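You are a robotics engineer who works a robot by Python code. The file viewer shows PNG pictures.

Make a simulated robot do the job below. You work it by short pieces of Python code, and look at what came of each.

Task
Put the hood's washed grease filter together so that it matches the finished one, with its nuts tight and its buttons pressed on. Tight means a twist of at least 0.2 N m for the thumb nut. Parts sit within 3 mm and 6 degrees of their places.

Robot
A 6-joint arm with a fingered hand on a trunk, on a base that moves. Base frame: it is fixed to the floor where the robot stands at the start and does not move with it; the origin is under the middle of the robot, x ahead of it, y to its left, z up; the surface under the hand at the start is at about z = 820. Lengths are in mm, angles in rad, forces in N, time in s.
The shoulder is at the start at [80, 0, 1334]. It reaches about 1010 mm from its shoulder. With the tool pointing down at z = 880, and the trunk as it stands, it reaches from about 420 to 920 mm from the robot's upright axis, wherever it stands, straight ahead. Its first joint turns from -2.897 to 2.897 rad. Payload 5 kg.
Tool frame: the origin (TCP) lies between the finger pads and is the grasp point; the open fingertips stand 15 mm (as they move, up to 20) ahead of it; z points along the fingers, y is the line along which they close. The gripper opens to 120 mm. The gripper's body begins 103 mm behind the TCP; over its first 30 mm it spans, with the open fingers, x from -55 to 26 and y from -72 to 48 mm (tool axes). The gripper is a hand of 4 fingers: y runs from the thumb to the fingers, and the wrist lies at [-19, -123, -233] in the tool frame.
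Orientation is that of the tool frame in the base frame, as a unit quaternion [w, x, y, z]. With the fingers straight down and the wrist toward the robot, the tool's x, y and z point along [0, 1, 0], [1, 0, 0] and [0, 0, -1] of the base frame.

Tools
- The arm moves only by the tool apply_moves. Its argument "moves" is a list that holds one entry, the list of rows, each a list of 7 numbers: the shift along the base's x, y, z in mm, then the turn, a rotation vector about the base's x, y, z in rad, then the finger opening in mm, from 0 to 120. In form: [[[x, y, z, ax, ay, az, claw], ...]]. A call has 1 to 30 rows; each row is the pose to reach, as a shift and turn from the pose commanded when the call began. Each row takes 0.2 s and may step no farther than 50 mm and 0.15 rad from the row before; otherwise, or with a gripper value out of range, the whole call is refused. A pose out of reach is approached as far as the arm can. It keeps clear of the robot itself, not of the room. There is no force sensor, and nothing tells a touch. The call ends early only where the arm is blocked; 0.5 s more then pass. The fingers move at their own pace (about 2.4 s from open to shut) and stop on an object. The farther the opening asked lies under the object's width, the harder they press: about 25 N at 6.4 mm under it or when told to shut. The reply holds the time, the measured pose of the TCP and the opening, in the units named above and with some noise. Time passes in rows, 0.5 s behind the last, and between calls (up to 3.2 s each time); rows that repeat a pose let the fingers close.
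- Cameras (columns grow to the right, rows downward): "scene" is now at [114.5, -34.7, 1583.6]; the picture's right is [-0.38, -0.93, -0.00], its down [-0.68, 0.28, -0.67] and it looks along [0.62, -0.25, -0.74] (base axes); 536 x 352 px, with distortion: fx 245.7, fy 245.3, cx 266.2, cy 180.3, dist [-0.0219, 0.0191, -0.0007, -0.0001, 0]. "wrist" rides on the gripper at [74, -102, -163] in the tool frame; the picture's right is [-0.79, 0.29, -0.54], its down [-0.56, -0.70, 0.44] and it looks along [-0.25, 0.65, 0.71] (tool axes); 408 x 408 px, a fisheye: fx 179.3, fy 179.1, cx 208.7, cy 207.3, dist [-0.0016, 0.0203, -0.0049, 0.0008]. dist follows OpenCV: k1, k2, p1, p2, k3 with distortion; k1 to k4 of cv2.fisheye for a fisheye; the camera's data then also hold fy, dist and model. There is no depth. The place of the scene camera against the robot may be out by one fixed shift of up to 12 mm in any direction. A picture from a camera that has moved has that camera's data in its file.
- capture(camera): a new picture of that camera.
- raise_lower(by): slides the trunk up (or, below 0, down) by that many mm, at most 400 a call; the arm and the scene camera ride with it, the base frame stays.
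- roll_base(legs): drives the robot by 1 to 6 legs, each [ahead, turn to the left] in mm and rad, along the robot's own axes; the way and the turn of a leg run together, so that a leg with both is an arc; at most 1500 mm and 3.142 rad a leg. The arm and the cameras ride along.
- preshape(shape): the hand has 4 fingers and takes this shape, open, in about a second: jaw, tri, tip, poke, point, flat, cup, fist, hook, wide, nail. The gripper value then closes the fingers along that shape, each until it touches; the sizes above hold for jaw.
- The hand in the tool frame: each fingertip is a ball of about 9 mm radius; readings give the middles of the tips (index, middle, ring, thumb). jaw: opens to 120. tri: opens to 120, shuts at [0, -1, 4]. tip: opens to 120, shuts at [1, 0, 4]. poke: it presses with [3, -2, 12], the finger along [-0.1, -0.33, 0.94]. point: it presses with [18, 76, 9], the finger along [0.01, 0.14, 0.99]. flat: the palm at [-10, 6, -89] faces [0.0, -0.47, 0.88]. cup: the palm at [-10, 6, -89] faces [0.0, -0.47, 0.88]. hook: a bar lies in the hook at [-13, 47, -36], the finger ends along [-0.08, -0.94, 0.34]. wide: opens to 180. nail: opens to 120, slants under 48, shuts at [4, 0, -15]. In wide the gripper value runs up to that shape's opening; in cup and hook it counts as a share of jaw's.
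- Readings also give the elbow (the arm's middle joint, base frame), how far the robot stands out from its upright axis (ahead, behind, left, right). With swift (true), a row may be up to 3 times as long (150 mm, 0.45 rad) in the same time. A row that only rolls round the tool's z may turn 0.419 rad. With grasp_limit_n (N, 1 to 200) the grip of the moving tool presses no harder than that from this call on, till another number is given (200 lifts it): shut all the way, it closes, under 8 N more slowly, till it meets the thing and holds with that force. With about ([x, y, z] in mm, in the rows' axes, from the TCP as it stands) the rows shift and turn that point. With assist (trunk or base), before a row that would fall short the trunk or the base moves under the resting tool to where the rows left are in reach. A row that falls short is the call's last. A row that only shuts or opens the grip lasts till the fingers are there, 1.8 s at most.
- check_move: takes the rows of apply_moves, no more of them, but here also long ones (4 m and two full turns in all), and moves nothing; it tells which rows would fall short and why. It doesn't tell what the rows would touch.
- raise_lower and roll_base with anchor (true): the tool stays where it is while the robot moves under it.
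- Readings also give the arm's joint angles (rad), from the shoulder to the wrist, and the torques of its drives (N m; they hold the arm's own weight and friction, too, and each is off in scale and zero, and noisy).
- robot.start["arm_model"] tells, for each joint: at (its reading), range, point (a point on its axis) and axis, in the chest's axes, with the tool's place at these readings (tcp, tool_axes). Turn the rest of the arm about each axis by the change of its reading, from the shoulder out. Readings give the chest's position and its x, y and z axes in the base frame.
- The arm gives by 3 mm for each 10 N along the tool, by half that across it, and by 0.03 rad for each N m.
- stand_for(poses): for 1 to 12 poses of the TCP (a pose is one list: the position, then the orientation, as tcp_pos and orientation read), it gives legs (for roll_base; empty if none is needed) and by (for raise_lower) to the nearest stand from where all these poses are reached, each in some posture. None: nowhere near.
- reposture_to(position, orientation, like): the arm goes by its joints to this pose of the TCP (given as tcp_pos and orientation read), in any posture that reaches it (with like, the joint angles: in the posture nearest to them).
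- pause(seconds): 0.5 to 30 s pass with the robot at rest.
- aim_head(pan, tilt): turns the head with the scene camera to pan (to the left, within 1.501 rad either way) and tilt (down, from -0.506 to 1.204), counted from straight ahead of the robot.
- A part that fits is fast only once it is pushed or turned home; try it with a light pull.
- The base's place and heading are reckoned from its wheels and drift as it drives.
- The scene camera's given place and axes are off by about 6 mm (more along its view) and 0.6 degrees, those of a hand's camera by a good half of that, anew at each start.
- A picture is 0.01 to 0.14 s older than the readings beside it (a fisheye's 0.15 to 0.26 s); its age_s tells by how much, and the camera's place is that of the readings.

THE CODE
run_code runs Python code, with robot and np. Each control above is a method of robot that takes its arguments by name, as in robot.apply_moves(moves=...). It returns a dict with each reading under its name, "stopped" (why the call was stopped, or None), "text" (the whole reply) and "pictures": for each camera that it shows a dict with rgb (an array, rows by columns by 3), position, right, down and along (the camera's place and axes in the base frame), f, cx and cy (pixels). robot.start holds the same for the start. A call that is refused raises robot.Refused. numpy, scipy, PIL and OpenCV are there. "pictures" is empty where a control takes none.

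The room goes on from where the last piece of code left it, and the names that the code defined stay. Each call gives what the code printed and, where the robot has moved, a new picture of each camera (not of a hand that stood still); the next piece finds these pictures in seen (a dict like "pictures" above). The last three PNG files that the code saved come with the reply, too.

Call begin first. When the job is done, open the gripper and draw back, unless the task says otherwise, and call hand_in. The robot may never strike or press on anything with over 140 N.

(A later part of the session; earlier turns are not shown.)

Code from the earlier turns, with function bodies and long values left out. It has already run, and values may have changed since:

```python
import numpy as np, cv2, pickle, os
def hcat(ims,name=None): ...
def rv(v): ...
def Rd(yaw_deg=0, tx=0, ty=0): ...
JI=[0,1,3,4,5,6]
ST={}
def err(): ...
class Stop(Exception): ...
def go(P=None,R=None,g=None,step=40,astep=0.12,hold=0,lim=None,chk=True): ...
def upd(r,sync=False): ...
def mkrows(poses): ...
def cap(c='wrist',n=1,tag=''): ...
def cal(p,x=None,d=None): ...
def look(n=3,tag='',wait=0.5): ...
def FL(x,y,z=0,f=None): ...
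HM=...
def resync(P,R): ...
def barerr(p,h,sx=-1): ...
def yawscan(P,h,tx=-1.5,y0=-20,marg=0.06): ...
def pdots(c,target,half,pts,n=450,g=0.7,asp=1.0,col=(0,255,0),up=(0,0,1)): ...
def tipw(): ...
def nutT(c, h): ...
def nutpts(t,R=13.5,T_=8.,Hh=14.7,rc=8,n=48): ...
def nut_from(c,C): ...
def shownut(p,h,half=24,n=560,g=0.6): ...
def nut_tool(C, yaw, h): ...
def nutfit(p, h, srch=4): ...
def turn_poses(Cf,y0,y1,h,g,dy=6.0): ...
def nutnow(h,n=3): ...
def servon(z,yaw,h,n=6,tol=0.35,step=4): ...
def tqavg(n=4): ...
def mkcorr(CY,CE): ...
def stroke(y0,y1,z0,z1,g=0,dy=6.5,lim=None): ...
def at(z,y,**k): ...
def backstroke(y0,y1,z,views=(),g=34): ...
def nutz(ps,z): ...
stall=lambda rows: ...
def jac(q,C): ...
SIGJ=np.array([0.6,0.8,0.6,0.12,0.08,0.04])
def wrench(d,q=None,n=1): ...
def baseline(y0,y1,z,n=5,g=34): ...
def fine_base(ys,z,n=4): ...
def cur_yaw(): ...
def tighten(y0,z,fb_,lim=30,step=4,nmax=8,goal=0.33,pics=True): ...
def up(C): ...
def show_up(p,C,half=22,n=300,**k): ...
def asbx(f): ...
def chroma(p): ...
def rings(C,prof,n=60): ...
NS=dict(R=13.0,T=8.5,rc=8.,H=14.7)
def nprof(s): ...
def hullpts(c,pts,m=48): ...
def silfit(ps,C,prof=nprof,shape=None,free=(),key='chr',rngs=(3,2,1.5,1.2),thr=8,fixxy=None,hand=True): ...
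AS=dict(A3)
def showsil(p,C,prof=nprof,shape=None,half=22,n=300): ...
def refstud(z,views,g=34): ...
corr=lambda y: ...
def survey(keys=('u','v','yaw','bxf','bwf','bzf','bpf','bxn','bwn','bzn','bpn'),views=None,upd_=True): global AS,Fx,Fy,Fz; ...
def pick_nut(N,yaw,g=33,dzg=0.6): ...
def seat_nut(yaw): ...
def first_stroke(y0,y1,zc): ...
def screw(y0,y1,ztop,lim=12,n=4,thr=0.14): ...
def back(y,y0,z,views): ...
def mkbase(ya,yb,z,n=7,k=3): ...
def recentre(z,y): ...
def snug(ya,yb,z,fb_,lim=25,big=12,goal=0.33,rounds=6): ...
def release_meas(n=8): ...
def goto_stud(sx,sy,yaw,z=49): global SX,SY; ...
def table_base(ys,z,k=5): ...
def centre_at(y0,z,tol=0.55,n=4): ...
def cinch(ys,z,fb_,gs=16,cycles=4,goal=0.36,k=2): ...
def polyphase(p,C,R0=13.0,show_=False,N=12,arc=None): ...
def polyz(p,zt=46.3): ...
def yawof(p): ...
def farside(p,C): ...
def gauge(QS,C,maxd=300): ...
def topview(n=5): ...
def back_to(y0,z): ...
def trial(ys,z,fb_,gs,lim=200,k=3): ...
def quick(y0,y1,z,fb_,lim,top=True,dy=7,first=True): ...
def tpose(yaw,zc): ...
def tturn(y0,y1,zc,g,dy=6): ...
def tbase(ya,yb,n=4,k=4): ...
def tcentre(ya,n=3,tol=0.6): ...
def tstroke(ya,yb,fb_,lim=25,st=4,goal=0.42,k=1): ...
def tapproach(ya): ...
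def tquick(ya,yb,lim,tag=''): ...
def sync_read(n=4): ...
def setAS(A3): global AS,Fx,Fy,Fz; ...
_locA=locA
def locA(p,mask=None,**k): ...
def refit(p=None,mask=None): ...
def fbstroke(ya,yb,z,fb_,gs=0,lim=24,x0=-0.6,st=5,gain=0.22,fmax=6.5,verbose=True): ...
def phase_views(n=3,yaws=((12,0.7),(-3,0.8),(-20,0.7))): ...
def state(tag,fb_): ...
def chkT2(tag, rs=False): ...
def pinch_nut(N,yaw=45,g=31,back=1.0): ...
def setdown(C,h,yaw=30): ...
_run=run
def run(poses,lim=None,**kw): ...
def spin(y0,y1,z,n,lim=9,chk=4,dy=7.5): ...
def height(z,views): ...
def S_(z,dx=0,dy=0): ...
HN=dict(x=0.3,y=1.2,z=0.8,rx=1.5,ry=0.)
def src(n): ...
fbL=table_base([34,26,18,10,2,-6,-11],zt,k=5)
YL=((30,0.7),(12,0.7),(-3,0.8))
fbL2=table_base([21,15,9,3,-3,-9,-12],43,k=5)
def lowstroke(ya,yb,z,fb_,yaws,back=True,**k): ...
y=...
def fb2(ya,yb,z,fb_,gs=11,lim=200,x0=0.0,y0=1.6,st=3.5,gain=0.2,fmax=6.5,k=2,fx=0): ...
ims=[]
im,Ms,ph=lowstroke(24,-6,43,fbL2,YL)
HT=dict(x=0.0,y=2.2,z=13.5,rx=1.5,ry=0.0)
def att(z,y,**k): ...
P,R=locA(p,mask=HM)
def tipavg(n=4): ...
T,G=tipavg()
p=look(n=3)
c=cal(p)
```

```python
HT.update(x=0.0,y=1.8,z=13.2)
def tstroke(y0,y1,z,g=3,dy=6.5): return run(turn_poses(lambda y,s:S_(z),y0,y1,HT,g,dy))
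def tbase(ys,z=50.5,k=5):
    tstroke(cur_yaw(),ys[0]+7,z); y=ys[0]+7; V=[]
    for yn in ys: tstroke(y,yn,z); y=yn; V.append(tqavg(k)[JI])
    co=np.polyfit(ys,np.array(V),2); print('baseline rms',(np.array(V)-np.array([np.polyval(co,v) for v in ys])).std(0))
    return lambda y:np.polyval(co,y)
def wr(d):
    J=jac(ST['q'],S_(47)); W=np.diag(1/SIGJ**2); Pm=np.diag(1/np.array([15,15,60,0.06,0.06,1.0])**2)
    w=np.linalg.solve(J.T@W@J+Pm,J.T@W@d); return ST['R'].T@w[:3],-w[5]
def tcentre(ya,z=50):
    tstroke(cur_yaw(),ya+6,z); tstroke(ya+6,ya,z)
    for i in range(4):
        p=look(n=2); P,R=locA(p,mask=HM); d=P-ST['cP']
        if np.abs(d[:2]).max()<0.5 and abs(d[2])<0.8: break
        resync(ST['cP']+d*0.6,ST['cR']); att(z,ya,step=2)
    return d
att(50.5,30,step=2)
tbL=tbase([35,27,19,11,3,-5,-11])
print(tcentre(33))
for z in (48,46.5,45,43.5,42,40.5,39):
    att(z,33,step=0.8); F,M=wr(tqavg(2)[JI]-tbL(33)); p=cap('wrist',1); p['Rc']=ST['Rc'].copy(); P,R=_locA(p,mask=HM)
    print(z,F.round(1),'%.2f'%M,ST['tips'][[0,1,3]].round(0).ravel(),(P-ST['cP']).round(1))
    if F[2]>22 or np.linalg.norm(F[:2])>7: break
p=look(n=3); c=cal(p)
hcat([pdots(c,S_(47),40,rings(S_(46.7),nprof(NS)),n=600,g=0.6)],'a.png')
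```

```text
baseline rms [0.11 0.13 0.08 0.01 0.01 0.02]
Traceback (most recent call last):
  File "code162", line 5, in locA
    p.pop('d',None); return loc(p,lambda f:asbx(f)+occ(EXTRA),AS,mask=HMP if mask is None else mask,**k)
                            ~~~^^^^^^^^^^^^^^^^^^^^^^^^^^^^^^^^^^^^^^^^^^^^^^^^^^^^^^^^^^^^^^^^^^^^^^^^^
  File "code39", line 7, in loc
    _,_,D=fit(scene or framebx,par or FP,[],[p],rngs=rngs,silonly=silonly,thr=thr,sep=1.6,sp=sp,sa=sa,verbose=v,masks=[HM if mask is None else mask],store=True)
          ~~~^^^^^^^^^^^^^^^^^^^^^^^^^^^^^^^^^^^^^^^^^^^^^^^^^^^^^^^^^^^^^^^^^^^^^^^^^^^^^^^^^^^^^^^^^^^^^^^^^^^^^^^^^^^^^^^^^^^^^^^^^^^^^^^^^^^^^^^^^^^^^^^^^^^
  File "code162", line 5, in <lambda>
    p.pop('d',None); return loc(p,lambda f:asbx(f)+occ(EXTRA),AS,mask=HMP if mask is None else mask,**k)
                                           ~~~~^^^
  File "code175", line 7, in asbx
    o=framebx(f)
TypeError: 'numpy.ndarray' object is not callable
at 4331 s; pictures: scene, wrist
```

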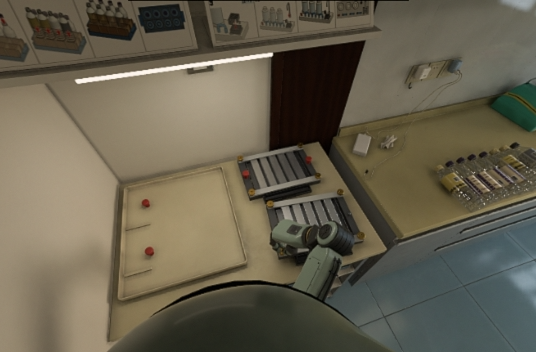

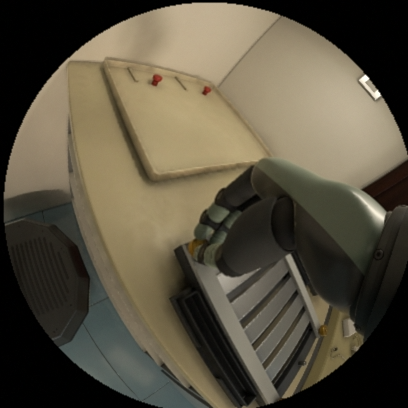

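```python
import linecache
def T(c,yaw=0,R=None): return (np.array(c,float),rv([0,0,np.radians(yaw)]) if R is None else R)
print(tcentre(33))
for z in (48,46.5,45,43.5,42,40.5,39):
    att(z,33,step=0.8); F,M=wr(tqavg(2)[JI]-tbL(33)); p=cap('wrist',1); p['Rc']=ST['Rc'].copy(); P,R=_locA(p,mask=HM)
    print(z,F.round(1),'%.2f'%M,ST['tips'][[0,1,3]].round(0).ravel(),(P-ST['cP']).round(1))
    if F[2]>22 or np.linalg.norm(F[:2])>7: break
p=look(n=3); c=cal(p)
hcat([pdots(c,S_(47),40,rings(S_(46.7),nprof(NS)),n=600,g=0.6)],'a.png')
```

```text
[-0.1   0.26  0.13]
48 [ 0.3 -0.4  3.1] 0.04 [ 11.  11.   5. -11.  10.   5.   0. -12.   4.] [0.2 0.4 0.9]
46.5 [-0.5 -0.8  5.1] 0.04 [ 11.  11.   5. -12.  10.   5.   0. -11.   4.] [0.4 0.7 2.1]
45 [ 0.2 -0.1  7.9] 0.06 [ 11.  11.   5. -12.  10.   5.   0. -11.   4.] [0.2 0.7 3.1]
43.5 [-0.2 -0.1 12.6] 0.04 [ 11.  11.   5. -11.  10.   5.  -0. -12.   4.] [0.3 0.5 4.9]
42 [-0.7  0.1 15.1] 0.11 [ 11.  11.   5. -11.  10.   4.  -1. -12.   3.] [0.5 0.5 6.1]
40.5 [-0.4  0.6 19.3] 0.08 [ 11.  11.   5. -11.  10.   4.  -1. -12.   3.] [0.4 0.7 7.5]
39 [-1.1  0.9 21.3] 0.12 [ 11.  11.   5. -11.  10.   4.  -1. -12.   3.] [0.4 0.5 9.2]
at 4347 s; pictures: scene, wrist, a.png
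```

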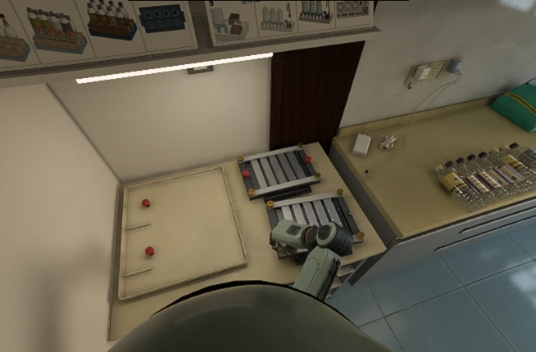

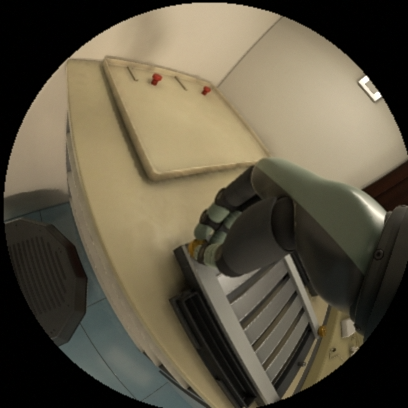

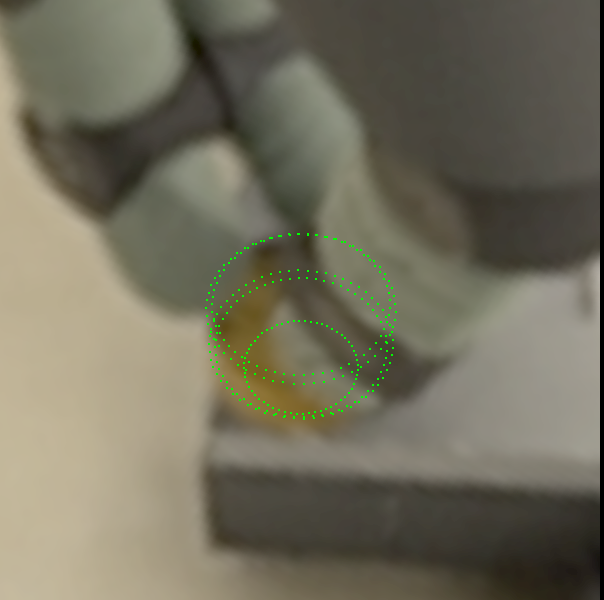

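```python
def tturn(ya,yb,z,tb,st=4,k=1,Mmax=0.45):
    F0,M0=wr(tqavg(4)[JI]-tb(ya)); y=ya; log=[]; t0=ST['tips'].copy(); Ms=[]
    while y>yb+0.1:
        s=min(st,y-yb); tstroke(y,y-s,z); y-=s; a=ST['tq'][JI].copy(); t=ST['tips'].copy()
        if k: a=(a+k*tqavg(k)[JI])/(k+1); t=(t+ST['tips'])/2
        F,M=wr(a-tb(y)); Ms.append(M-M0); log.append('%.2f(%.0f,%.0f,%.0f|%.0f %.0f %.0f)'%(M-M0,*F,t[0,1],t[1,1],t[3,0]))
        if np.linalg.norm(F[:2])>12 or F[2]<0.65*F0[2] or abs(t[3,0])>7 or abs(t[0,1]-t[1,1])>7 or np.mean(Ms[-2:])>Mmax: log.append('stop'); break
    print('press',F0.round(1),'M0 %.2f'%M0,' '.join(log)); return y,Ms
for z in (37,35,33,31):
    att(z,33,step=1); F,M=wr(tqavg(2)[JI]-tbL(33)); print(z,F.round(1),'%.2f'%M,ST['tips'][[0,1,3]].round(0).ravel())
    if np.linalg.norm(F[:2])>7 or abs(ST['tips'][3,0])>4: raise Stop('side')
y,Ms=tturn(33,-7,31,tbL)
p=look(n=2); P,R=_locA(p,mask=HM); print(P-ST['cP']); im=pdots(cal(p),S_(47),40,rings(S_(46.7),nprof(NS)),n=600,g=0.6)
att(52,y,step=3); hcat([im],'a.png')
ph=phase_views(yaws=YL)
```

```text
SHORT? [-0.21  0.86 10.45] [-0.42 -0.77  0.53] angles: [0.852, -0.063, 0.0, 1.976, 0.684, -1.752, -1.269]
joint torques: [1.21, 3.87, -0.79, -1.31, -2.12, 0.67, -0.46]
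elbow: [339.8, -126.8, 1034.7]
joints allow a turn about the tool's z of: [0.873, -0.524]
trunk travel left (down, up): [-721.0, 119.0]
robot x, y, heading: [253.3, -96.9, -0.223]
stands out: [467.0, 296.0, 338.0, 338.0]
chest position: [252.0, -96.8, 1441.7]
chest axes: [[0.9753, -0.2207, 0.002], [0.2207, 0.9753, -0.0012], [-0.0017, 0.0016, 1.0]]
head pan, tilt: [-0.3, 0.901]
Traceback (most recent call last):
  File "code259", line 10, in <module>
    att(z,33,step=1); F,M=wr(tqavg(2)[JI]-tbL(33)); print(z,F.round(1),'%.2f'%M,ST['tips'][[0,1,3]].round(0).ravel())
    ~~~^^^^^^^^^^^^^
  File "code254", line 3, in att
    def att(z,y,**k): return go(*nut_tool(S_(z),y,HT),**k)
                             ~~^^^^^^^^^^^^^^^^^^^^^^^^^^^
  File "code222", line 9, in run
    print('SHORT?',e,a,r['text'][-500:]); raise Stop('short')
                                          ^^^^^^^^^^^^^^^^^^^
Stop: short
at 4348 s; pictures: scene, wrist
```

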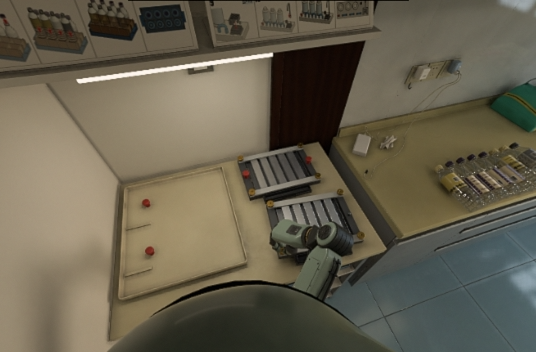

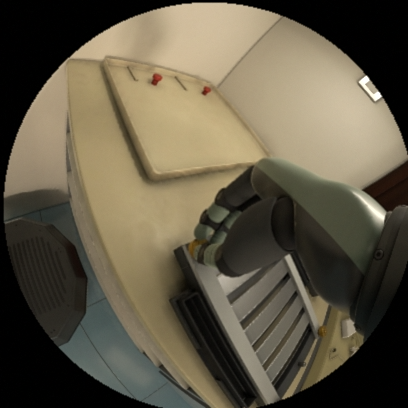

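```python
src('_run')
RUNTOL=9
def run(poses,lim=None,**kw):
    r=None
    for i in range(0,len(poses),30):
        r=_run(poses[i:i+30],lim,**kw); e,a=err()
        if np.linalg.norm(a)>3.5 or np.linalg.norm(e)>RUNTOL or 'short' in r['text']:
            print('SHORT?',e,a,r['text'][:300]); raise Stop('short')
    return r
RUNTOL=25
for z in (35,33,31):
    att(z,33,step=1); F,M=wr(tqavg(2)[JI]-tbL(33)); print(z,F.round(1),'%.2f'%M,ST['tips'][[0,1,3]].round(0).ravel(),err()[0])
    if np.linalg.norm(F[:2])>7 or abs(ST['tips'][3,0])>4: raise Stop('side')
y,Ms=tturn(33,-7,31,tbL)
p=look(n=2); P,R=_locA(p,mask=HM); print(P-ST['cP']); im=pdots(cal(p),S_(47),40,rings(S_(46.7),nprof(NS)),n=600,g=0.6)
att(52,y,step=3); hcat([im],'a.png'); RUNTOL=9
ph=phase_views(yaws=YL)
```

```text
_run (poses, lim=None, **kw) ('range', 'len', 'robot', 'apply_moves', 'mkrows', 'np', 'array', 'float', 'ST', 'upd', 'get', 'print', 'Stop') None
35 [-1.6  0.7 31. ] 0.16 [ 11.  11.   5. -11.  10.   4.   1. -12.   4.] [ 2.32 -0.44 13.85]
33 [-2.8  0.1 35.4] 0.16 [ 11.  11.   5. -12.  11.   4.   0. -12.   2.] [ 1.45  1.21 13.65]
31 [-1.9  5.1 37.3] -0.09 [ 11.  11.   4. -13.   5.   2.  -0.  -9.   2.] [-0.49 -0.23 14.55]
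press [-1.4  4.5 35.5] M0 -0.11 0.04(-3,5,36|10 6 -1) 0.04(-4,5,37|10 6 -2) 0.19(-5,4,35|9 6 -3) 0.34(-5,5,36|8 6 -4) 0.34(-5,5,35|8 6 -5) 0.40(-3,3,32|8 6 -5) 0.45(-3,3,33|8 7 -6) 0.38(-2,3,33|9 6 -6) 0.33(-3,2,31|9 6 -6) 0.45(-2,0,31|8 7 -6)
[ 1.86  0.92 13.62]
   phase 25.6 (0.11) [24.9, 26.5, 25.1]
at 4375 s; pictures: scene, wrist, a.png
```

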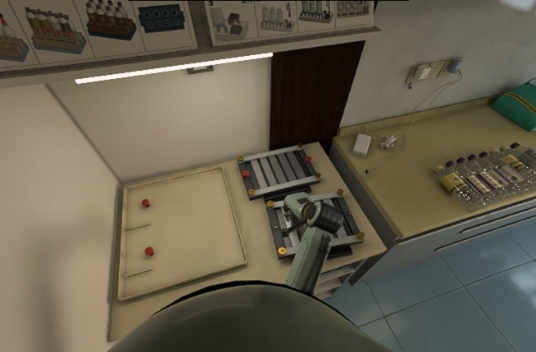

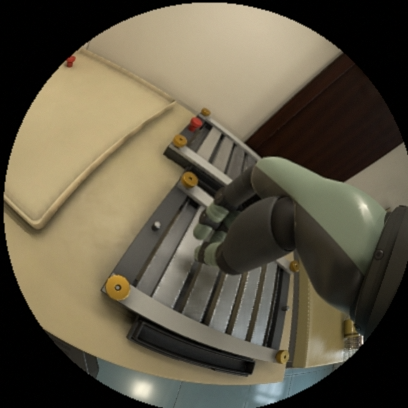

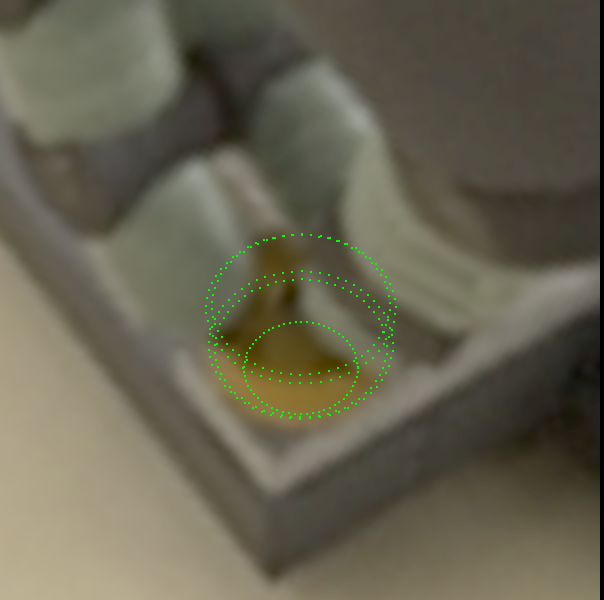

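```python
def tgo(ya,g,y0=None):
    global TG
    TG=g; go(ST['cP']*[1,1,0]+[0,0,max(ST['cP'][2],S_(80)[2])],step=10); go(*nut_tool(S_(70),ya+6,HT),step=35); go(g=g+10,lim=200,hold=1); go(g=g,lim=200,hold=2); att(51,ya+6,step=6)
def tstroke(y0,y1,z,g=None,dy=6.5): return run(turn_poses(lambda y,s:S_(z),y0,y1,HT,TG,dy))
def tpress(ya,zs,tb,Fmax):
    global RUNTOL
    RUNTOL=30
    for z in zs:
        att(z,ya,step=1.2); F,M=wr(tqavg(1)[JI]-tb(ya)); print('  z',z,F.round(0),'%.2f'%M,ST['tips'][[0,1,3]].round(0).ravel(),err()[0].round(1))
        if np.linalg.norm(F[:2])>7 or abs(ST['tips'][3,0])>4 or F[2]>Fmax: break
    return z
def tturn(ya,yb,z,tb,st=4,k=1,Mmax=0.5):
    F0,M0=wr(tqavg(4)[JI]-tb(ya)); y=ya; t0=ST['tips'].copy(); Ms=[]; print('press',F0.round(1),'M0 %.2f'%M0)
    while y>yb+0.1:
        s=min(st,y-yb); tstroke(y,y-s,z); y-=s; a=ST['tq'][JI].copy(); t=ST['tips'].copy()
        if k: a=(a+k*tqavg(k)[JI])/(k+1); t=(t+ST['tips'])/2
        F,M=wr(a-tb(y)); Ms.append(M-M0); print('   %d %.2f'%(y,M-M0),F.round(0),t[[0,1,3]].round(0).ravel())
        if np.linalg.norm(F[:2])>12 or F[2]<0.65*F0[2] or abs(t[3,0])>7.5 or abs(t[0,1]-t[1,1])>7 or np.mean(Ms[-2:])>Mmax: print('stop'); break
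    return y,Ms
HT.update(x=0,y=1.5)
tgo(31,10); print(tcentre(31,49.5)); print(tipavg()[0][[0,1,3]].round(1).ravel())
z=tpress(31,(46,43,40,37,34,31,28.5),tbL,42)
y,Ms=tturn(31,-5,z,tbL)
p=look(n=2); P,R=_locA(p,mask=HM); print(P-ST['cP']); im=pdots(cal(p),S_(47),40,rings(S_(46.7),nprof(NS)),n=600,g=0.6)
att(52,y,step=3); hcat([im],'a.png'); RUNTOL=9
ph=phase_views(yaws=YL)
```

```text
[ 0.3   0.42 -0.08]
[ 10.7  14.    5.1 -11.5  14.1   5.5   0.2 -14.7   4.2]
  z 46 [-1. -1.  6.] 0.00 [ 11.  14.   5. -12.  15.   4.  -0. -15.   4.] [0.4 0.3 0.9]
  z 43 [-0. -3. 12.] 0.00 [ 10.  12.   3. -12.  12.   4.  -0. -14.   2.] [2.7 1.  4.3]
  z 40 [-1.  3. 15.] 0.01 [ 11.  12.   4. -12.  10.   2.  -0. -10.   2.] [-1.6  1.3  5.5]
  z 37 [-2.  2. 20.] 0.04 [ 11.  12.   4. -12.   9.   2.  -0. -11.   2.] [-1.2  1.4  8.2]
  z 34 [-2.  3. 31.] -0.09 [ 11.  12.   4. -12.   9.   2.  -0. -11.   2.] [-1.3  1.4 11.3]
  z 31 [-4.  4. 36.] -0.02 [ 11.  12.   4. -12.   9.   2.   0.  -9.   2.] [-1.5  1.  14.2]
  z 28.5 [-4.  4. 41.] -0.13 [ 11.  12.   4. -12.   9.   2.  -0. -10.   1.] [-1.5  1.2 16.5]
press [-4.2  4.3 42.5] M0 -0.12
   27 0.18 [-5.  3. 40.] [ 11.  10.   4. -12.   9.   2.  -1. -11.   1.]
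   23 0.31 [-5.  3. 39.] [ 10.  10.   3. -12.  10.   2.  -1. -11.   0.]
   19 0.30 [-3.  2. 38.] [ 11.   9.   4. -12.  10.   2.  -1. -11.   0.]
   15 0.34 [-4.  3. 38.] [ 11.  10.   3. -12.  10.   2.  -4. -11.   1.]
   11 0.35 [-4.  2. 38.] [ 11.  10.   3. -12.  10.   2.  -3. -11.   1.]
   7 0.31 [-1.  2. 37.] [ 11.  10.   3. -11.  10.   2.  -4. -11.   2.]
   3 0.28 [-1.  2. 36.] [ 11.  10.   3. -11.  10.   2.  -4. -11.   2.]
   -1 0.28 [-1.  1. 36.] [ 11.   9.   3. -11.  10.   2.  -5. -10.   0.]
   -5 0.40 [-0.  2. 36.] [ 11.   9.   3. -11.  11.   2.  -6. -11.   1.]
[ 1.76  0.77 16.19]
   phase 24.4 (0.09) [22.2, 27.8, 24.4]
at 4416 s; pictures: scene, wrist, a.png
```

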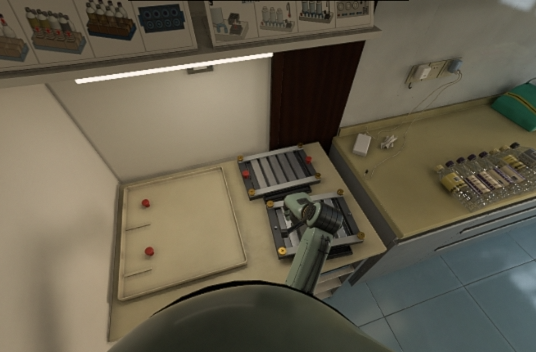

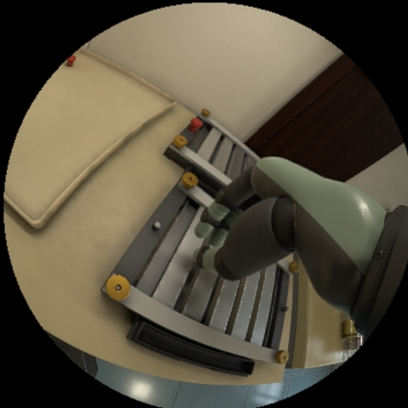

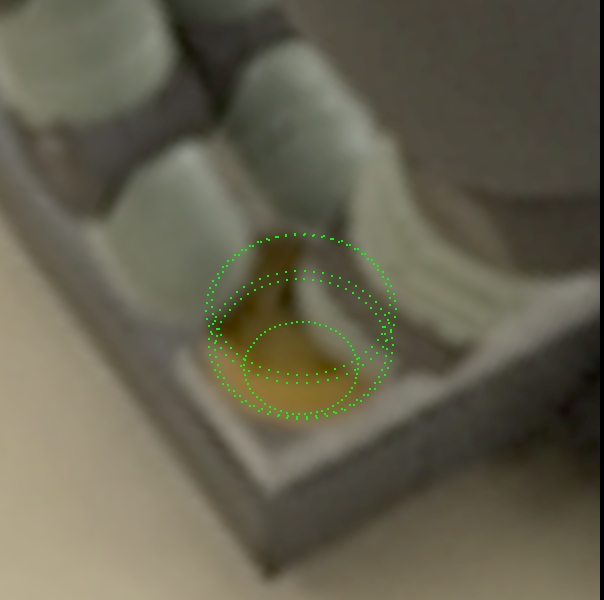

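```python
def fb3(ya,yb,z,fb_,gs=11,lim=200,x0=0.8,y0=1.8,st=4,fmax=7.5,k=1,gain=0.0,ratio=-15):
    HN.update(x=x0,y=y0); d,p=centre_at(ya,z,tol=0.45); go(g=gs,lim=lim,hold=2); y=ya; Ms=[]; tmin=0; F=np.zeros(3); M=0
    print('z',z,'g',gs,'x0',x0,'grip',ST['tips'][[0,1,3]].round(0).ravel())
    while y>yb:
        HN['x']=float(np.clip(HN['x']+gain*(F[0]-ratio*max(M,0)),x0-1.2,x0+1.2))
        stroke(y,y-st,z,z,g=gs); y-=st
        a=ST['tq'][JI].copy(); t=ST['tips'].copy()
        if k: a=(a+k*tqavg(k)[JI])/(k+1); t=(t+ST['tips'])/2
        w=wrench(a-fb_(y)); F=ST['R'].T@w[:3]; M=-w[5]; Ms.append(M); tmin=min(tmin,t[3,0])
        print('   %3d %.2f'%(y,M),F.round(0),t[[0,1,3]].round(0).ravel(),'%.1f'%HN['x'])
        if np.linalg.norm(F[:2])>fmax or abs(t[0,1]-t[1,1])>7 or (t[3,0]-tmin>4.5 and t[3,0]>2) or t[3,0]<-8: print('   stop'); break
    a=tqavg(4)[JI]; p=cap('wrist',1); p['Rc']=ST['Rc'].copy(); go(g=34,hold=2); b=tqavg(4)[JI]; w=wrench(a-b)
    print('   released %.2f'%-w[5]); HN.update(x=0.3,y=1.4)
    return shownut(p,HN,n=350,half=34),Ms
def low3(ya,yb,z,fb_,yaws,back=True,**k):
    if back: go(g=34); back_to(ya,46.5); stroke(ya+6,ya,46.5,46.5,g=34); at(z,ya,step=1.2,g=34)
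    im,Ms=fb3(ya,yb,z,fb_,**k); ph=phase_views(yaws=yaws); return im,Ms,ph
print(SIGJ,JI)
ims=[]
for x0 in (0.6,1.2):
    im,Ms,ph=low3(26,-8,45,fbL,YL,x0=x0); ims.append(im)
hcat(ims,'a.png')
```

```text
[0.6  0.8  0.6  0.12 0.08 0.04] [0, 1, 3, 4, 5, 6]
z 45 g 11 x0 0.6 grip [ 11.  17.   3. -12.  17.   5.  -0. -18.   3.]
    22 0.10 [-3.  3. -2.] [ 11.  17.   3. -12.  17.   5.  -1. -18.   3.] 0.6
    18 0.14 [-1.  3. -3.] [ 11.  17.   3. -12.  17.   5.  -2. -18.   2.] 0.6
    14 0.15 [-2.  3. -2.] [ 11.  16.   4. -12.  17.   5.  -2. -18.   2.] 0.6
    10 0.11 [-4.  2. -3.] [ 11.  16.   4. -12.  17.   5.   1. -18.   3.] 0.6
     6 0.22 [-6.  4. -2.] [ 12.  15.   4. -11.  19.   4.   0. -18.   3.] 0.6
     2 0.19 [-7.  3. -3.] [ 12.  15.   4. -11.  19.   4.  -0. -18.   3.] 0.6
    -2 0.25 [-9.  4. -1.] [ 11.  14.   4. -12.  20.   3.  -1. -18.   3.] 0.6
   stop
   released 0.12
   phase 25.4 (0.09) [26.5, 25.5, 23.4]
z 45 g 11 x0 1.2 grip [ 11.  18.   4. -12.  16.   3.   0. -18.   3.]
    22 -0.02 [-1.  1. -3.] [ 12.  18.   5. -12.  16.   4.  -1. -18.   4.] 1.2
    18 0.08 [ 2.  2. -3.] [ 12.  17.   4. -13.  16.   4.  -2. -19.   3.] 1.2
    14 0.20 [ 2.  2. -3.] [ 12.  17.   4. -13.  16.   4.  -2. -19.   4.] 1.2
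    10 0.18 [ 3.  1. -2.] [ 11.  18.   4. -12.  16.   4.  -2. -19.   3.] 1.2
     6 0.20 [ 3. -2.  2.] [ 11.  18.   4. -14.  16.   4.   4. -18.   3.] 1.2
   stop
   released 0.07
   phase 24.3 (0.09) [23.7, 24.7, 24.5]
at 4471 s; pictures: scene, wrist, a.png
```

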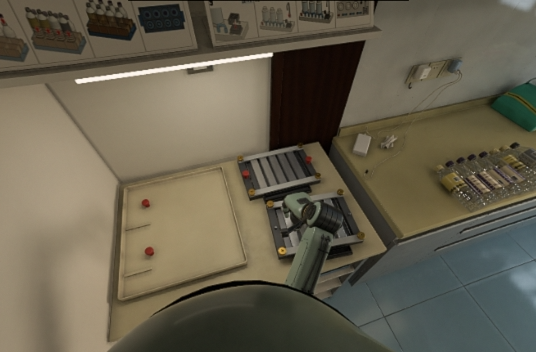

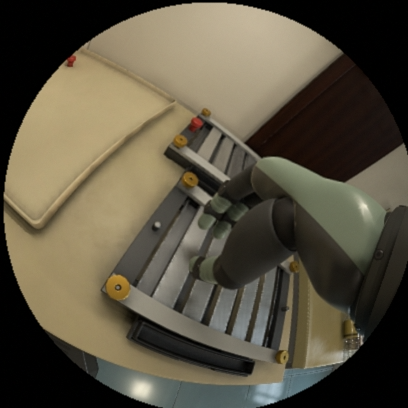

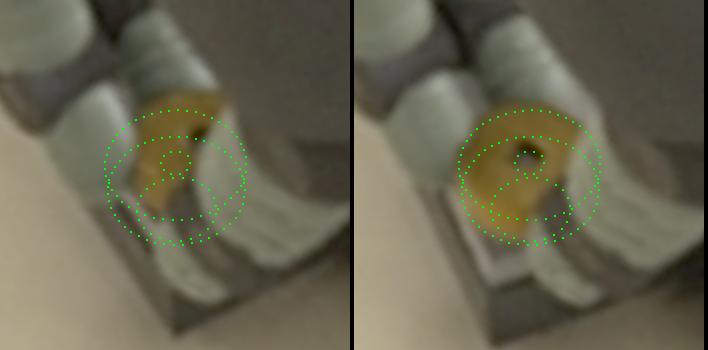

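```python
HT.update(x=0,y=1.5)
tgo(39,7); 
tbL=tbase([41,33,25,17,9,1,-7,-12],z=51)
print(tcentre(42,50))
z=tpress(42,(46,43,40,37,34,31,28.5,26),tbL,44)
y,Ms=tturn(42,-12,z,tbL,st=6,k=1,Mmax=0.6)
p=look(n=2); P,R=_locA(p,mask=HM); print(P-ST['cP']); im=pdots(cal(p),S_(47),40,rings(S_(46.7),nprof(NS)),n=600,g=0.6)
att(52,y,step=3); hcat([im],'a.png'); RUNTOL=9
ph=phase_views(yaws=YL); print({k:round(float(AS[k]),2) for k in ['u','v','yaw']})
```

```text
baseline rms [0.11 0.18 0.07 0.02 0.01 0.01]
[0.12 0.   0.44]
  z 46 [ 1. -1.  5.] 0.10 [ 11.  12.   4. -11.  12.   5.  -0. -14.   3.] [ 1.4 -1.1  2.7]
  z 43 [-1. -2. 12.] 0.02 [ 11.  12.   4. -12.  12.   5.  -1. -14.   4.] [0.4 1.4 4.6]
  z 40 [ 1. -0. 20.] 0.12 [ 11.  12.   4. -11.  11.   3.  -1. -14.   4.] [0.7 1.2 7.6]
  z 37 [-1. -0. 27.] 0.14 [ 11.  12.   4. -11.  11.   4.   0. -15.   4.] [ 0.7  1.3 10.3]
  z 34 [-1.  0. 34.] 0.20 [ 11.  12.   4. -11.  11.   4.  -0. -14.   3.] [ 0.8  1.3 13.5]
  z 31 [-1.  2. 37.] 0.08 [ 11.  10.   4. -11.  12.   3.  -1. -11.   2.] [-0.4 -0.2 15. ]
  z 28.5 [-2.  4. 41.] -0.12 [ 11.  13.   4. -12.   9.   2.  -0.  -9.   2.] [-2.   0.1 17.2]
  z 26 [-5.  6. 47.] -0.09 [ 11.  13.   4. -12.   9.   2.  -1. -10.   2.] [-2.   0.3 19.6]
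press [-4.4  4.7 45.5] M0 -0.02
   36 0.05 [-4.  4. 45.] [ 11.  11.   4. -12.   9.   2.  -2. -10.   2.]
   30 0.20 [-5.  6. 46.] [ 11.  10.   4. -12.   9.   2.  -4. -10.   1.]
   24 0.22 [-5.  5. 45.] [ 11.  10.   4. -12.  10.   1.  -4.  -9.   1.]
   18 0.25 [-4.  5. 45.] [ 11.   9.   3. -12.  10.   2.  -6.  -9.   1.]
   12 0.36 [-4.  4. 45.] [ 11.   9.   3. -12.  10.   0.  -7. -10.   1.]
   6 0.34 [-3.  4. 44.] [ 11.  11.   4. -11.   9.   1.  -8.  -9.   1.]
stop
[-0.17  1.59 19.01]
   phase 23.5 (0.11) [24.1, 23.9, 22.4]
{'u': 755.02, 'v': -375.57, 'yaw': -6.07}
at 4537 s; pictures: scene, wrist, a.png
```

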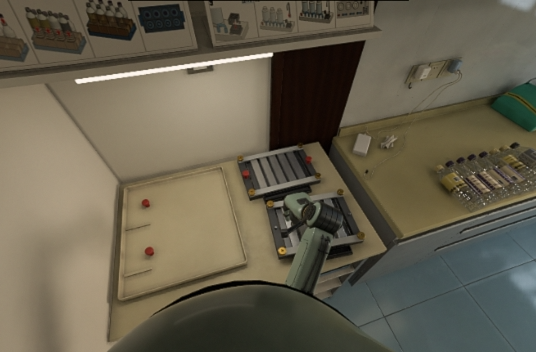

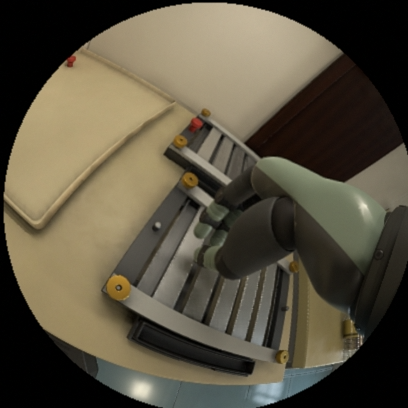

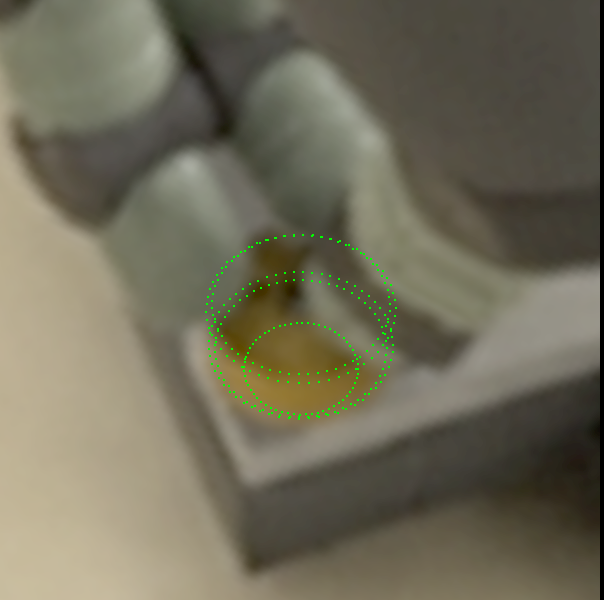

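```python
def tturn(ya,yb,z,tb,st=4,k=1,Mmax=0.5,tmax=13):
    F0,M0=wr(tqavg(4)[JI]-tb(ya)); y=ya; t0=ST['tips'].copy(); Ms=[]; print('press',F0.round(1),'M0 %.2f'%M0)
    while y>yb+0.1:
        s=min(st,y-yb); tstroke(y,y-s,z); y-=s; a=ST['tq'][JI].copy(); t=ST['tips'].copy()
        if k: a=(a+k*tqavg(k)[JI])/(k+1); t=(t+ST['tips'])/2
        F,M=wr(a-tb(y)); Ms.append(M-M0); print('   %d %.2f'%(y,M-M0),F.round(0),t[[0,1,3]].round(0).ravel(),err()[0].round(0))
        if np.linalg.norm(F[:2])>14 or F[2]<0.65*F0[2] or abs(t[3,0])>tmax or abs(t[0,1]-t[1,1])>7 or np.mean(Ms[-2:])>Mmax: print('stop'); break
    return y,Ms
tgo(39,6); print(tcentre(43,50))
z=tpress(43,(44,38,33,29,26),tbL,44)
y,Ms=tturn(43,-13,z,tbL,st=7,k=1,Mmax=0.6)
p=look(n=2); P,R=_locA(p,mask=HM); print(P-ST['cP']); im=pdots(cal(p),S_(47),40,rings(S_(46.7),nprof(NS)),n=600,g=0.6)
att(52,y,step=3); hcat([im],'a.png'); RUNTOL=9
ph=phase_views(yaws=YL); print({k:round(float(AS[k]),2) for k in ['u','v','yaw']})
```

```text
[-0.03  0.14 -0.05]
  z 44 [-1. -0. 10.] 0.01 [ 11.  12.   4. -12.  11.   4.  -1. -14.   4.] [0.9 1.5 4.5]
  z 38 [-2.  0. 23.] 0.08 [ 11.  12.   4. -11.  11.   3.  -1. -14.   4.] [ 0.8  1.2 10.3]
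  z 33 [-3. -2. 34.] 0.15 [ 11.  12.   4. -11.  11.   4.   1. -12.   3.] [ 0.8  1.6 15. ]
  z 29 [-5.  0. 46.] 0.07 [ 11.  12.   4. -11.  11.   4.  -0. -12.   4.] [ 1.   1.4 19.2]
press [-4.2 -0.5 43.1] M0 0.17
   36 0.12 [-5.  0. 43.] [ 11.  12.   4. -11.  12.   4.  -2. -13.   3.] [-0.  1. 18.]
   29 0.14 [-6. -2. 43.] [ 11.  12.   4. -11.  13.   4.   4. -18.   4.] [ 0.  2. 19.]
   22 0.12 [-8. -2. 44.] [ 11.  12.   4. -11.  13.   4.  -2. -12.   3.] [ 1.  3. 19.]
   15 0.05 [-9. -3. 45.] [ 11.  12.   4. -11.  12.   4.  -1. -13.   4.] [ 2.  3. 19.]
   8 0.10 [-11.  -3.  44.] [ 11.  12.   4. -12.  13.   5.   3. -14.   3.] [ 2.  4. 19.]
   1 0.04 [-14.  -4.  43.] [ 11.  12.   4. -10.  13.   5.  -1. -14.   4.] [ 3.  4. 19.]
stop
[ 3.53  6.01 19.29]
   phase 22.7 (0.10) [22.9, 23.1, 21.7]
{'u': 755.02, 'v': -375.57, 'yaw': -6.07}
at 4572 s; pictures: scene, wrist, a.png
```

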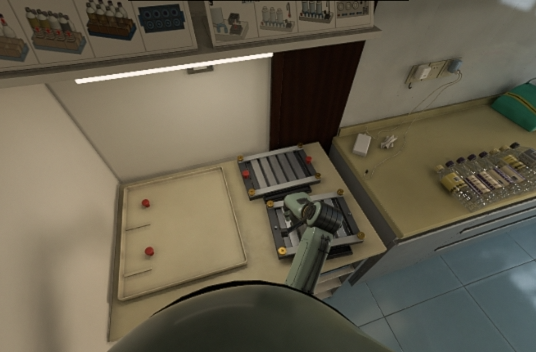

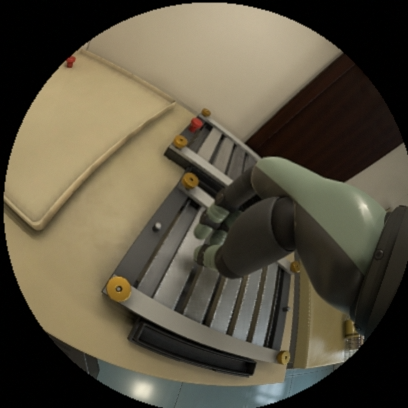

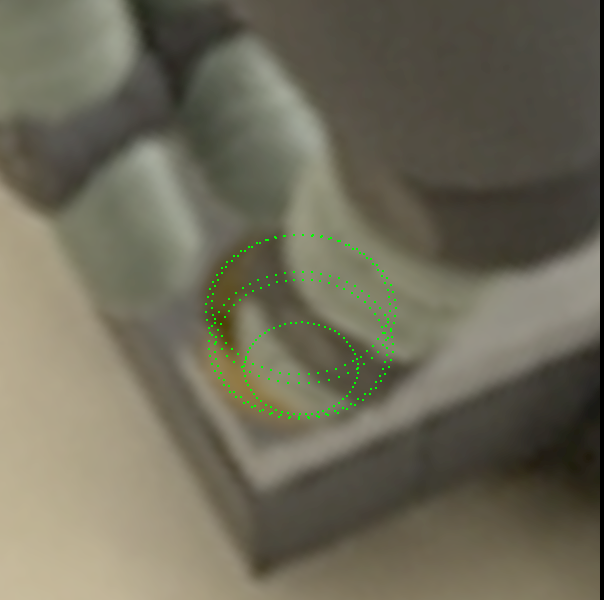

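```python
tgo(39,9); print(tcentre(43,50))
z=tpress(43,(44,40,36,33,30,27,25),tbL,43)
t=tipavg(3)[0]; print(t[[0,1,3]].round(1).ravel())
if t[3,1]>-11.5:
    y,Ms=tturn(43,-13,z,tbL,st=7,k=1,Mmax=0.6)
else: y=43
p=look(n=2); P,R=_locA(p,mask=HM); print(P-ST['cP']); im=pdots(cal(p),S_(47),40,rings(S_(46.7),nprof(NS)),n=600,g=0.6)
att(52,y,step=3); hcat([im],'a.png'); RUNTOL=9
ph=phase_views(yaws=YL); print({k:round(float(AS[k]),2) for k in ['u','v','yaw']})
```

```text
[ 0.44 -0.03 -0.05]
  z 44 [-1. -3. 10.] 0.04 [ 11.  13.   4. -11.  13.   4.   0. -14.   4.] [ 0.9 -1.7  4.5]
  z 40 [-1. -3. 20.] 0.23 [ 11.  13.   4. -11.  13.   4.  -0. -15.   3.] [ 1.2 -1.8  7.9]
  z 36 [-2. -2. 30.] 0.07 [ 11.  13.   4. -11.  13.   4.   0. -14.   4.] [ 2.4  0.2 10.2]
  z 33 [-2. -2. 35.] 0.24 [ 11.  13.   4. -11.  13.   4.  -0. -14.   3.] [ 1.5  0.2 13.6]
  z 30 [-2. -2. 42.] 0.12 [ 11.  13.   4. -11.  13.   4.   0. -14.   3.] [ 1.4 -0.  16.9]
  z 27 [-2. -4. 47.] 0.21 [ 11.  13.   4. -11.  12.   4.   0. -15.   3.] [ 1.6  0.4 19.5]
[ 10.9  13.4   4.2 -11.1  12.8   4.3   0.1 -14.3   4.6]
[ 0.82  0.48 20.56]
   phase 22.6 (0.09) [21.6, 26.2, 21.9]
{'u': 755.02, 'v': -375.57, 'yaw': -6.07}
at 4599 s; pictures: scene, wrist, a.png
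```

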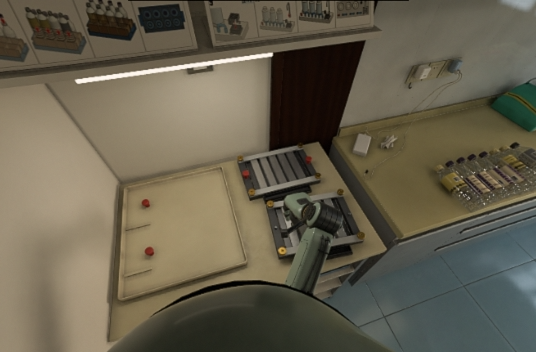

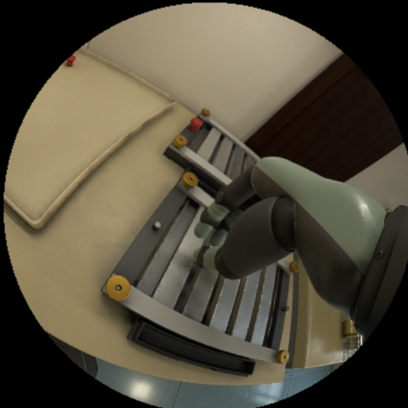

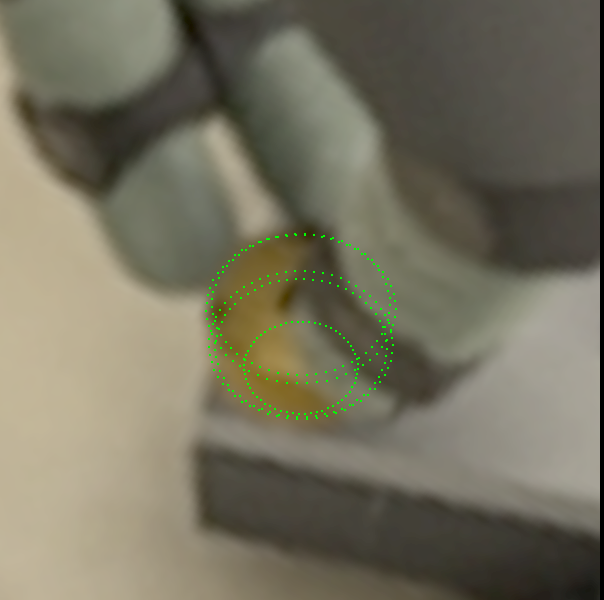

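```python
HT.update(x=0,y=1.0,rx=4.0,ry=1.5)
tgo(38,6); tbL=tbase([40,33,25,17,9,1,-7,-12],z=51.5); print(tcentre(42,50.5))
z=tpress(42,(44,40,36,33,30,27),tbL,42)
t=tipavg(3)[0]; print(t[[0,1,3]].round(1).ravel())
y,Ms=tturn(42,-12,z,tbL,st=7,k=1,Mmax=0.6)
p=look(n=2); P,R=_locA(p,mask=HM); print(P-ST['cP']); im=pdots(cal(p),S_(47),40,rings(S_(46.7),nprof(NS)),n=600,g=0.6)
att(52,y,step=3); hcat([im],'a.png'); RUNTOL=9
ph=phase_views(yaws=YL); print({k:round(float(AS[k]),2) for k in ['u','v','yaw']})
```

```text
baseline rms [0.11 0.16 0.13 0.02 0.02 0.01]
[ 0.16  0.18 -0.04]
  z 44 [0. 0. 8.] 0.03 [ 11.  11.   5. -11.  12.   4.   0. -14.   3.] [ 1.7 -0.8  3.2]
  z 40 [-1.  0. 20.] 0.04 [ 11.  11.   5. -11.  12.   4.   0. -14.   3.] [ 1.8 -0.8  7.4]
  z 36 [-0. -0. 28.] 0.06 [ 11.  11.   5. -11.  12.   4.   0. -12.   3.] [ 1.6 -0.8 11.2]
  z 33 [-1.  1. 34.] 0.02 [ 11.  11.   4. -12.  12.   4.   0. -13.   2.] [ 0.4 -1.7 13.4]
  z 30 [-0.  3. 38.] -0.22 [ 12.  10.   5. -12.   9.   2.  -0. -11.   0.] [ 0.3 -0.6 16.4]
  z 27 [-2.  4. 45.] -0.16 [ 12.  11.   5. -12.   8.   2.  -0.  -9.   0.] [-0.9 -1.2 19.1]
[ 11.5  11.8   4.7 -11.6   6.7   1.7  -0.7  -8.8   0.9]
press [-2.2  4.8 46.2] M0 -0.17
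   35 0.11 [-4.  4. 45.] [ 12.  11.   5. -12.   8.   3.  -2.  -9.   1.] [-1. -1. 19.]
   28 0.21 [-4.  4. 44.] [ 11.  10.   4. -12.   8.   3.  -4.  -9.   2.] [-1.  0. 19.]
   21 0.21 [-5.  5. 42.] [ 12.   8.   4. -13.   7.   1.  -6.  -9.   0.] [-2. -0. 18.]
   14 0.36 [-5.  5. 41.] [ 13.   9.   4. -12.   8.   2.  -7.  -8.   1.] [-2. -0. 18.]
   7 0.42 [-5.  4. 41.] [ 12.   7.   4. -12.   8.   1.  -8.  -9.   1.] [ 0.  0. 19.]
   0 0.48 [-6.  3. 41.] [ 12.   7.   3. -12.   7.   2.  -9.  -9.  -0.] [ 0.  0. 18.]
   -7 0.37 [-3.  3. 40.] [ 11.   8.   4. -11.   8.   1.  -9.  -9.  -0.] [ 1. -1. 17.]
SHORT? [ 1.38 -0.81 16.91] [-0.52 -0.6   4.78] time: 4658.0
tcp_pos: [611.5, -356.2, 879.5]
orientation: [0.043, 0.815, 0.578, 0.01]
finger_gap: 6.6
shape: tri
fingertips: [[11.8, 8.2, 4.1], [-11.8, 7.9, 2.3], [-32.6, -5.5, -76.4], [-8.8, -10.1, 1.0]]
joint angles: [0.735, -0.304, 0.0, 2.164, 0.393, -1.248, -0.639]
joint torques: [2.1, -6.15, -0
Traceback (most recent call last):
  File "code266", line 5, in <module>
    y,Ms=tturn(42,-12,z,tbL,st=7,k=1,Mmax=0.6)
         ~~~~~^^^^^^^^^^^^^^^^^^^^^^^^^^^^^^^^
  File "code264", line 4, in tturn
    s=min(st,y-yb); tstroke(y,y-s,z); y-=s; a=ST['tq'][JI].copy(); t=ST['tips'].copy()
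                    ~~~~~~~^^^^^^^^^
  File "code261", line 4, in tstroke
    def tstroke(y0,y1,z,g=None,dy=6.5): return run(turn_poses(lambda y,s:S_(z),y0,y1,HT,TG,dy))
                                               ~~~^^^^^^^^^^^^^^^^^^^^^^^^^^^^^^^^^^^^^^^^^^^^^
  File "code260", line 8, in run
    print('SHORT?',e,a,r['text'][:300]); raise Stop('short')
                                         ^^^^^^^^^^^^^^^^^^^
Stop: short
at 4658 s; pictures: scene, wrist
```

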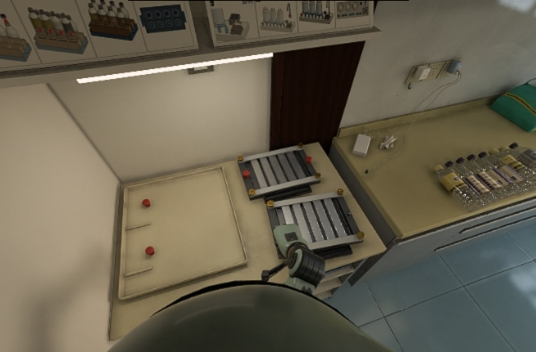

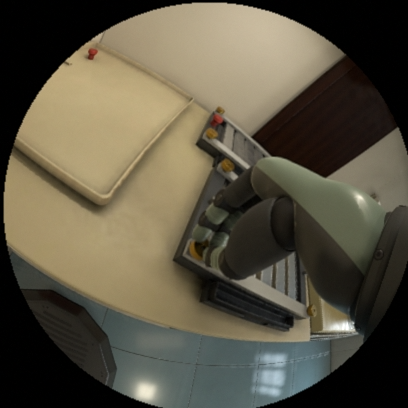

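```python
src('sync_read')
r=robot.apply_moves(moves=[[[0,0,3*i,0,0,0,6] for i in range(1,13)]+[[0,0,36+8*i,0,0,0,6] for i in range(1,3)]]); upd(r); print(r['stopped'])
RUNTOL=9; sync_read(); print(ST['cP'],cur_yaw())
go(ST['cP'],Rd(0,-1.5)); p=look(n=2); P,R=locA(p,mask=HM); print(P-ST['cP']); resync(P,R)
ph=phase_views(yaws=YL); print({k:round(float(AS[k]),2) for k in ['u','v','yaw']})
```

```text
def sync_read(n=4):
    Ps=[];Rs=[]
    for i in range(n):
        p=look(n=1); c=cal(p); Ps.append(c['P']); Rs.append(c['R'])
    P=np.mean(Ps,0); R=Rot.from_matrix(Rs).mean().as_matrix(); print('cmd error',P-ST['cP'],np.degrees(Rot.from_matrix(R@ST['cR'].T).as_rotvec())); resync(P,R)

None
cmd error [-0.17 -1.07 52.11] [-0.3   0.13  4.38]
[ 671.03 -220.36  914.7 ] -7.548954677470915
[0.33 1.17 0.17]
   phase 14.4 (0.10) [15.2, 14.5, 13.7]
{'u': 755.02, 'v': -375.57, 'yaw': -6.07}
at 4669 s; pictures: scene, wrist
```

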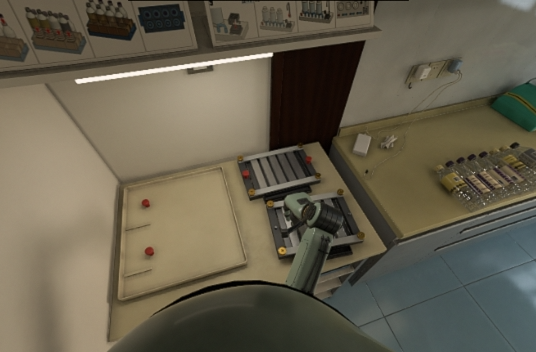

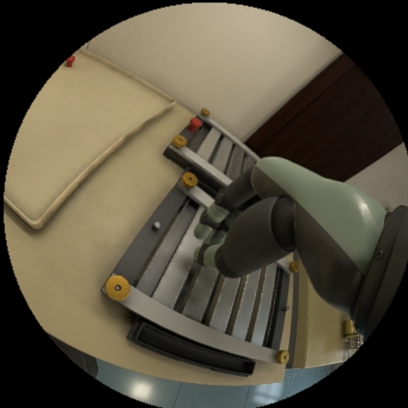

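```python
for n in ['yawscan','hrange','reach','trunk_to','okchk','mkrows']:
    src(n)
go(*nut_tool(S_(75),20,HT),step=35)
def rngscan(z=27):
    out=[]
    for sgn in (1,-1):
        y0=cur_yaw(); poses=[(*nut_tool(S_(z),y0,HT),ST['g'] if 'g' in ST else 6)]+[(*nut_tool(S_(z),y0+sgn*5*k,HT),6) for k in range(1,25)]
        r=robot.check_move(moves=[mkrows(poses)]) ; out.append(r['text'][:400])
    return out
print(list(ST.keys()))
```

```text
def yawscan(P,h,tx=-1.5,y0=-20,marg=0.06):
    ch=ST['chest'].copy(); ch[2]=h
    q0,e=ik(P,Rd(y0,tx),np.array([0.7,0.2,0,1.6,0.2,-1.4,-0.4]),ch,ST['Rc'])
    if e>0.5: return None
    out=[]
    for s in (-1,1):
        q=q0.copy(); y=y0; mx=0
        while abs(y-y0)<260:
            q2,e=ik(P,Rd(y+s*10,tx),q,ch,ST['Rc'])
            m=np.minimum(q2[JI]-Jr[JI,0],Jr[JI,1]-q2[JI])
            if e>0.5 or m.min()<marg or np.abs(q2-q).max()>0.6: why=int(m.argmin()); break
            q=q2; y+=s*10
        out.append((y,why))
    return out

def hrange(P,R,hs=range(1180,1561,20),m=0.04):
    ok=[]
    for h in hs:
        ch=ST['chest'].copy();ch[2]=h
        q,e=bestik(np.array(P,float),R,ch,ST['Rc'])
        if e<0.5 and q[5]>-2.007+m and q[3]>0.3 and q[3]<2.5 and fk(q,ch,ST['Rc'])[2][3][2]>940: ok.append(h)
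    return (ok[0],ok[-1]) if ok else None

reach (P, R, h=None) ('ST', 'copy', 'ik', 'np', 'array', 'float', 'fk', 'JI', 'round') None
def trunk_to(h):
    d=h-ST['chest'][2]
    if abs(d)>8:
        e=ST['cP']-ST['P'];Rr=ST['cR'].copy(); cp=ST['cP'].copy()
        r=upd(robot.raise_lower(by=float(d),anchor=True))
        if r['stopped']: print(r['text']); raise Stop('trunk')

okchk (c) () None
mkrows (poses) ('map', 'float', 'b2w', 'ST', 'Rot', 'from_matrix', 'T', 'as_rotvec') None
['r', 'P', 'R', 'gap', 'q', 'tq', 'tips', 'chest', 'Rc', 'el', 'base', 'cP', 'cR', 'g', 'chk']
at 4671 s; pictures: scene, wrist
```

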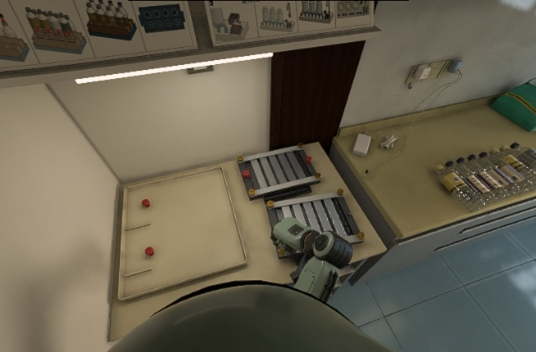

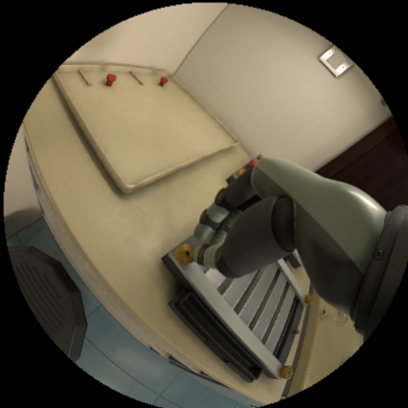

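```python
for t in rngscan(27): print(t,'\n')
for h in (1380,1440,1500,1550):
    print(h,[yawscan(FL(98*sx,146*sy,40),h,y0=10) for sx,sy in ((-1,1),(-1,-1),(1,1),(1,-1))])
```

```text
would fall short: row 11, 12, 13, 14, 15, 16, 17, 18, 19, 20, 21, 22, 23, 24, 25 (row 11: joint 5 at its end (1 is at the shoulder); short by 1.0 mm and 0.07 rad; no clear posture reaches the last pose from here; with assist the robot looks for a place from which the rows are in reach)
fingertips at the last pose, as now bent (base frame): [[597.0, -356.0, 857.0], [615.0, -342.0, 859.0], [645.0, - 

would fall short: row 8, 9, 10, 11, 12, 13, 14, 15, 16, 17, 18, 19, 20, 21, 22, 23, 24, 25 (row 8: the arm would meet the robot's body; short by 0.0 mm and 0.122 rad; another posture of the arm reaches the last pose; with assist the robot looks for a place from which the rows are in reach)
fingertips at the last pose, as now bent (base frame): [[618.0, -371.0, 857.0], [597.0, -362.0, 859.0], [589. 

1380 [[(-90, 4), (40, 4)], [(-140, 4), (40, 4)], [(-110, 4), (80, 4)], [(-140, 2), (30, 2)]]
1440 [[(-110, 4), (50, 4)], [(-160, 4), (80, 2)], [(-130, 4), (110, 2)], [(-120, 2), (20, 2)]]
1500 [[(-120, 4), (70, 4)], [(-180, 2), (50, 2)], [(-140, 2), (90, 2)], None]
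1550 [[(-140, 4), (90, 4)], [(-170, 2), (30, 2)], [(-130, 2), (70, 2)], None]
at 4671 s; pictures: scene, wrist
```

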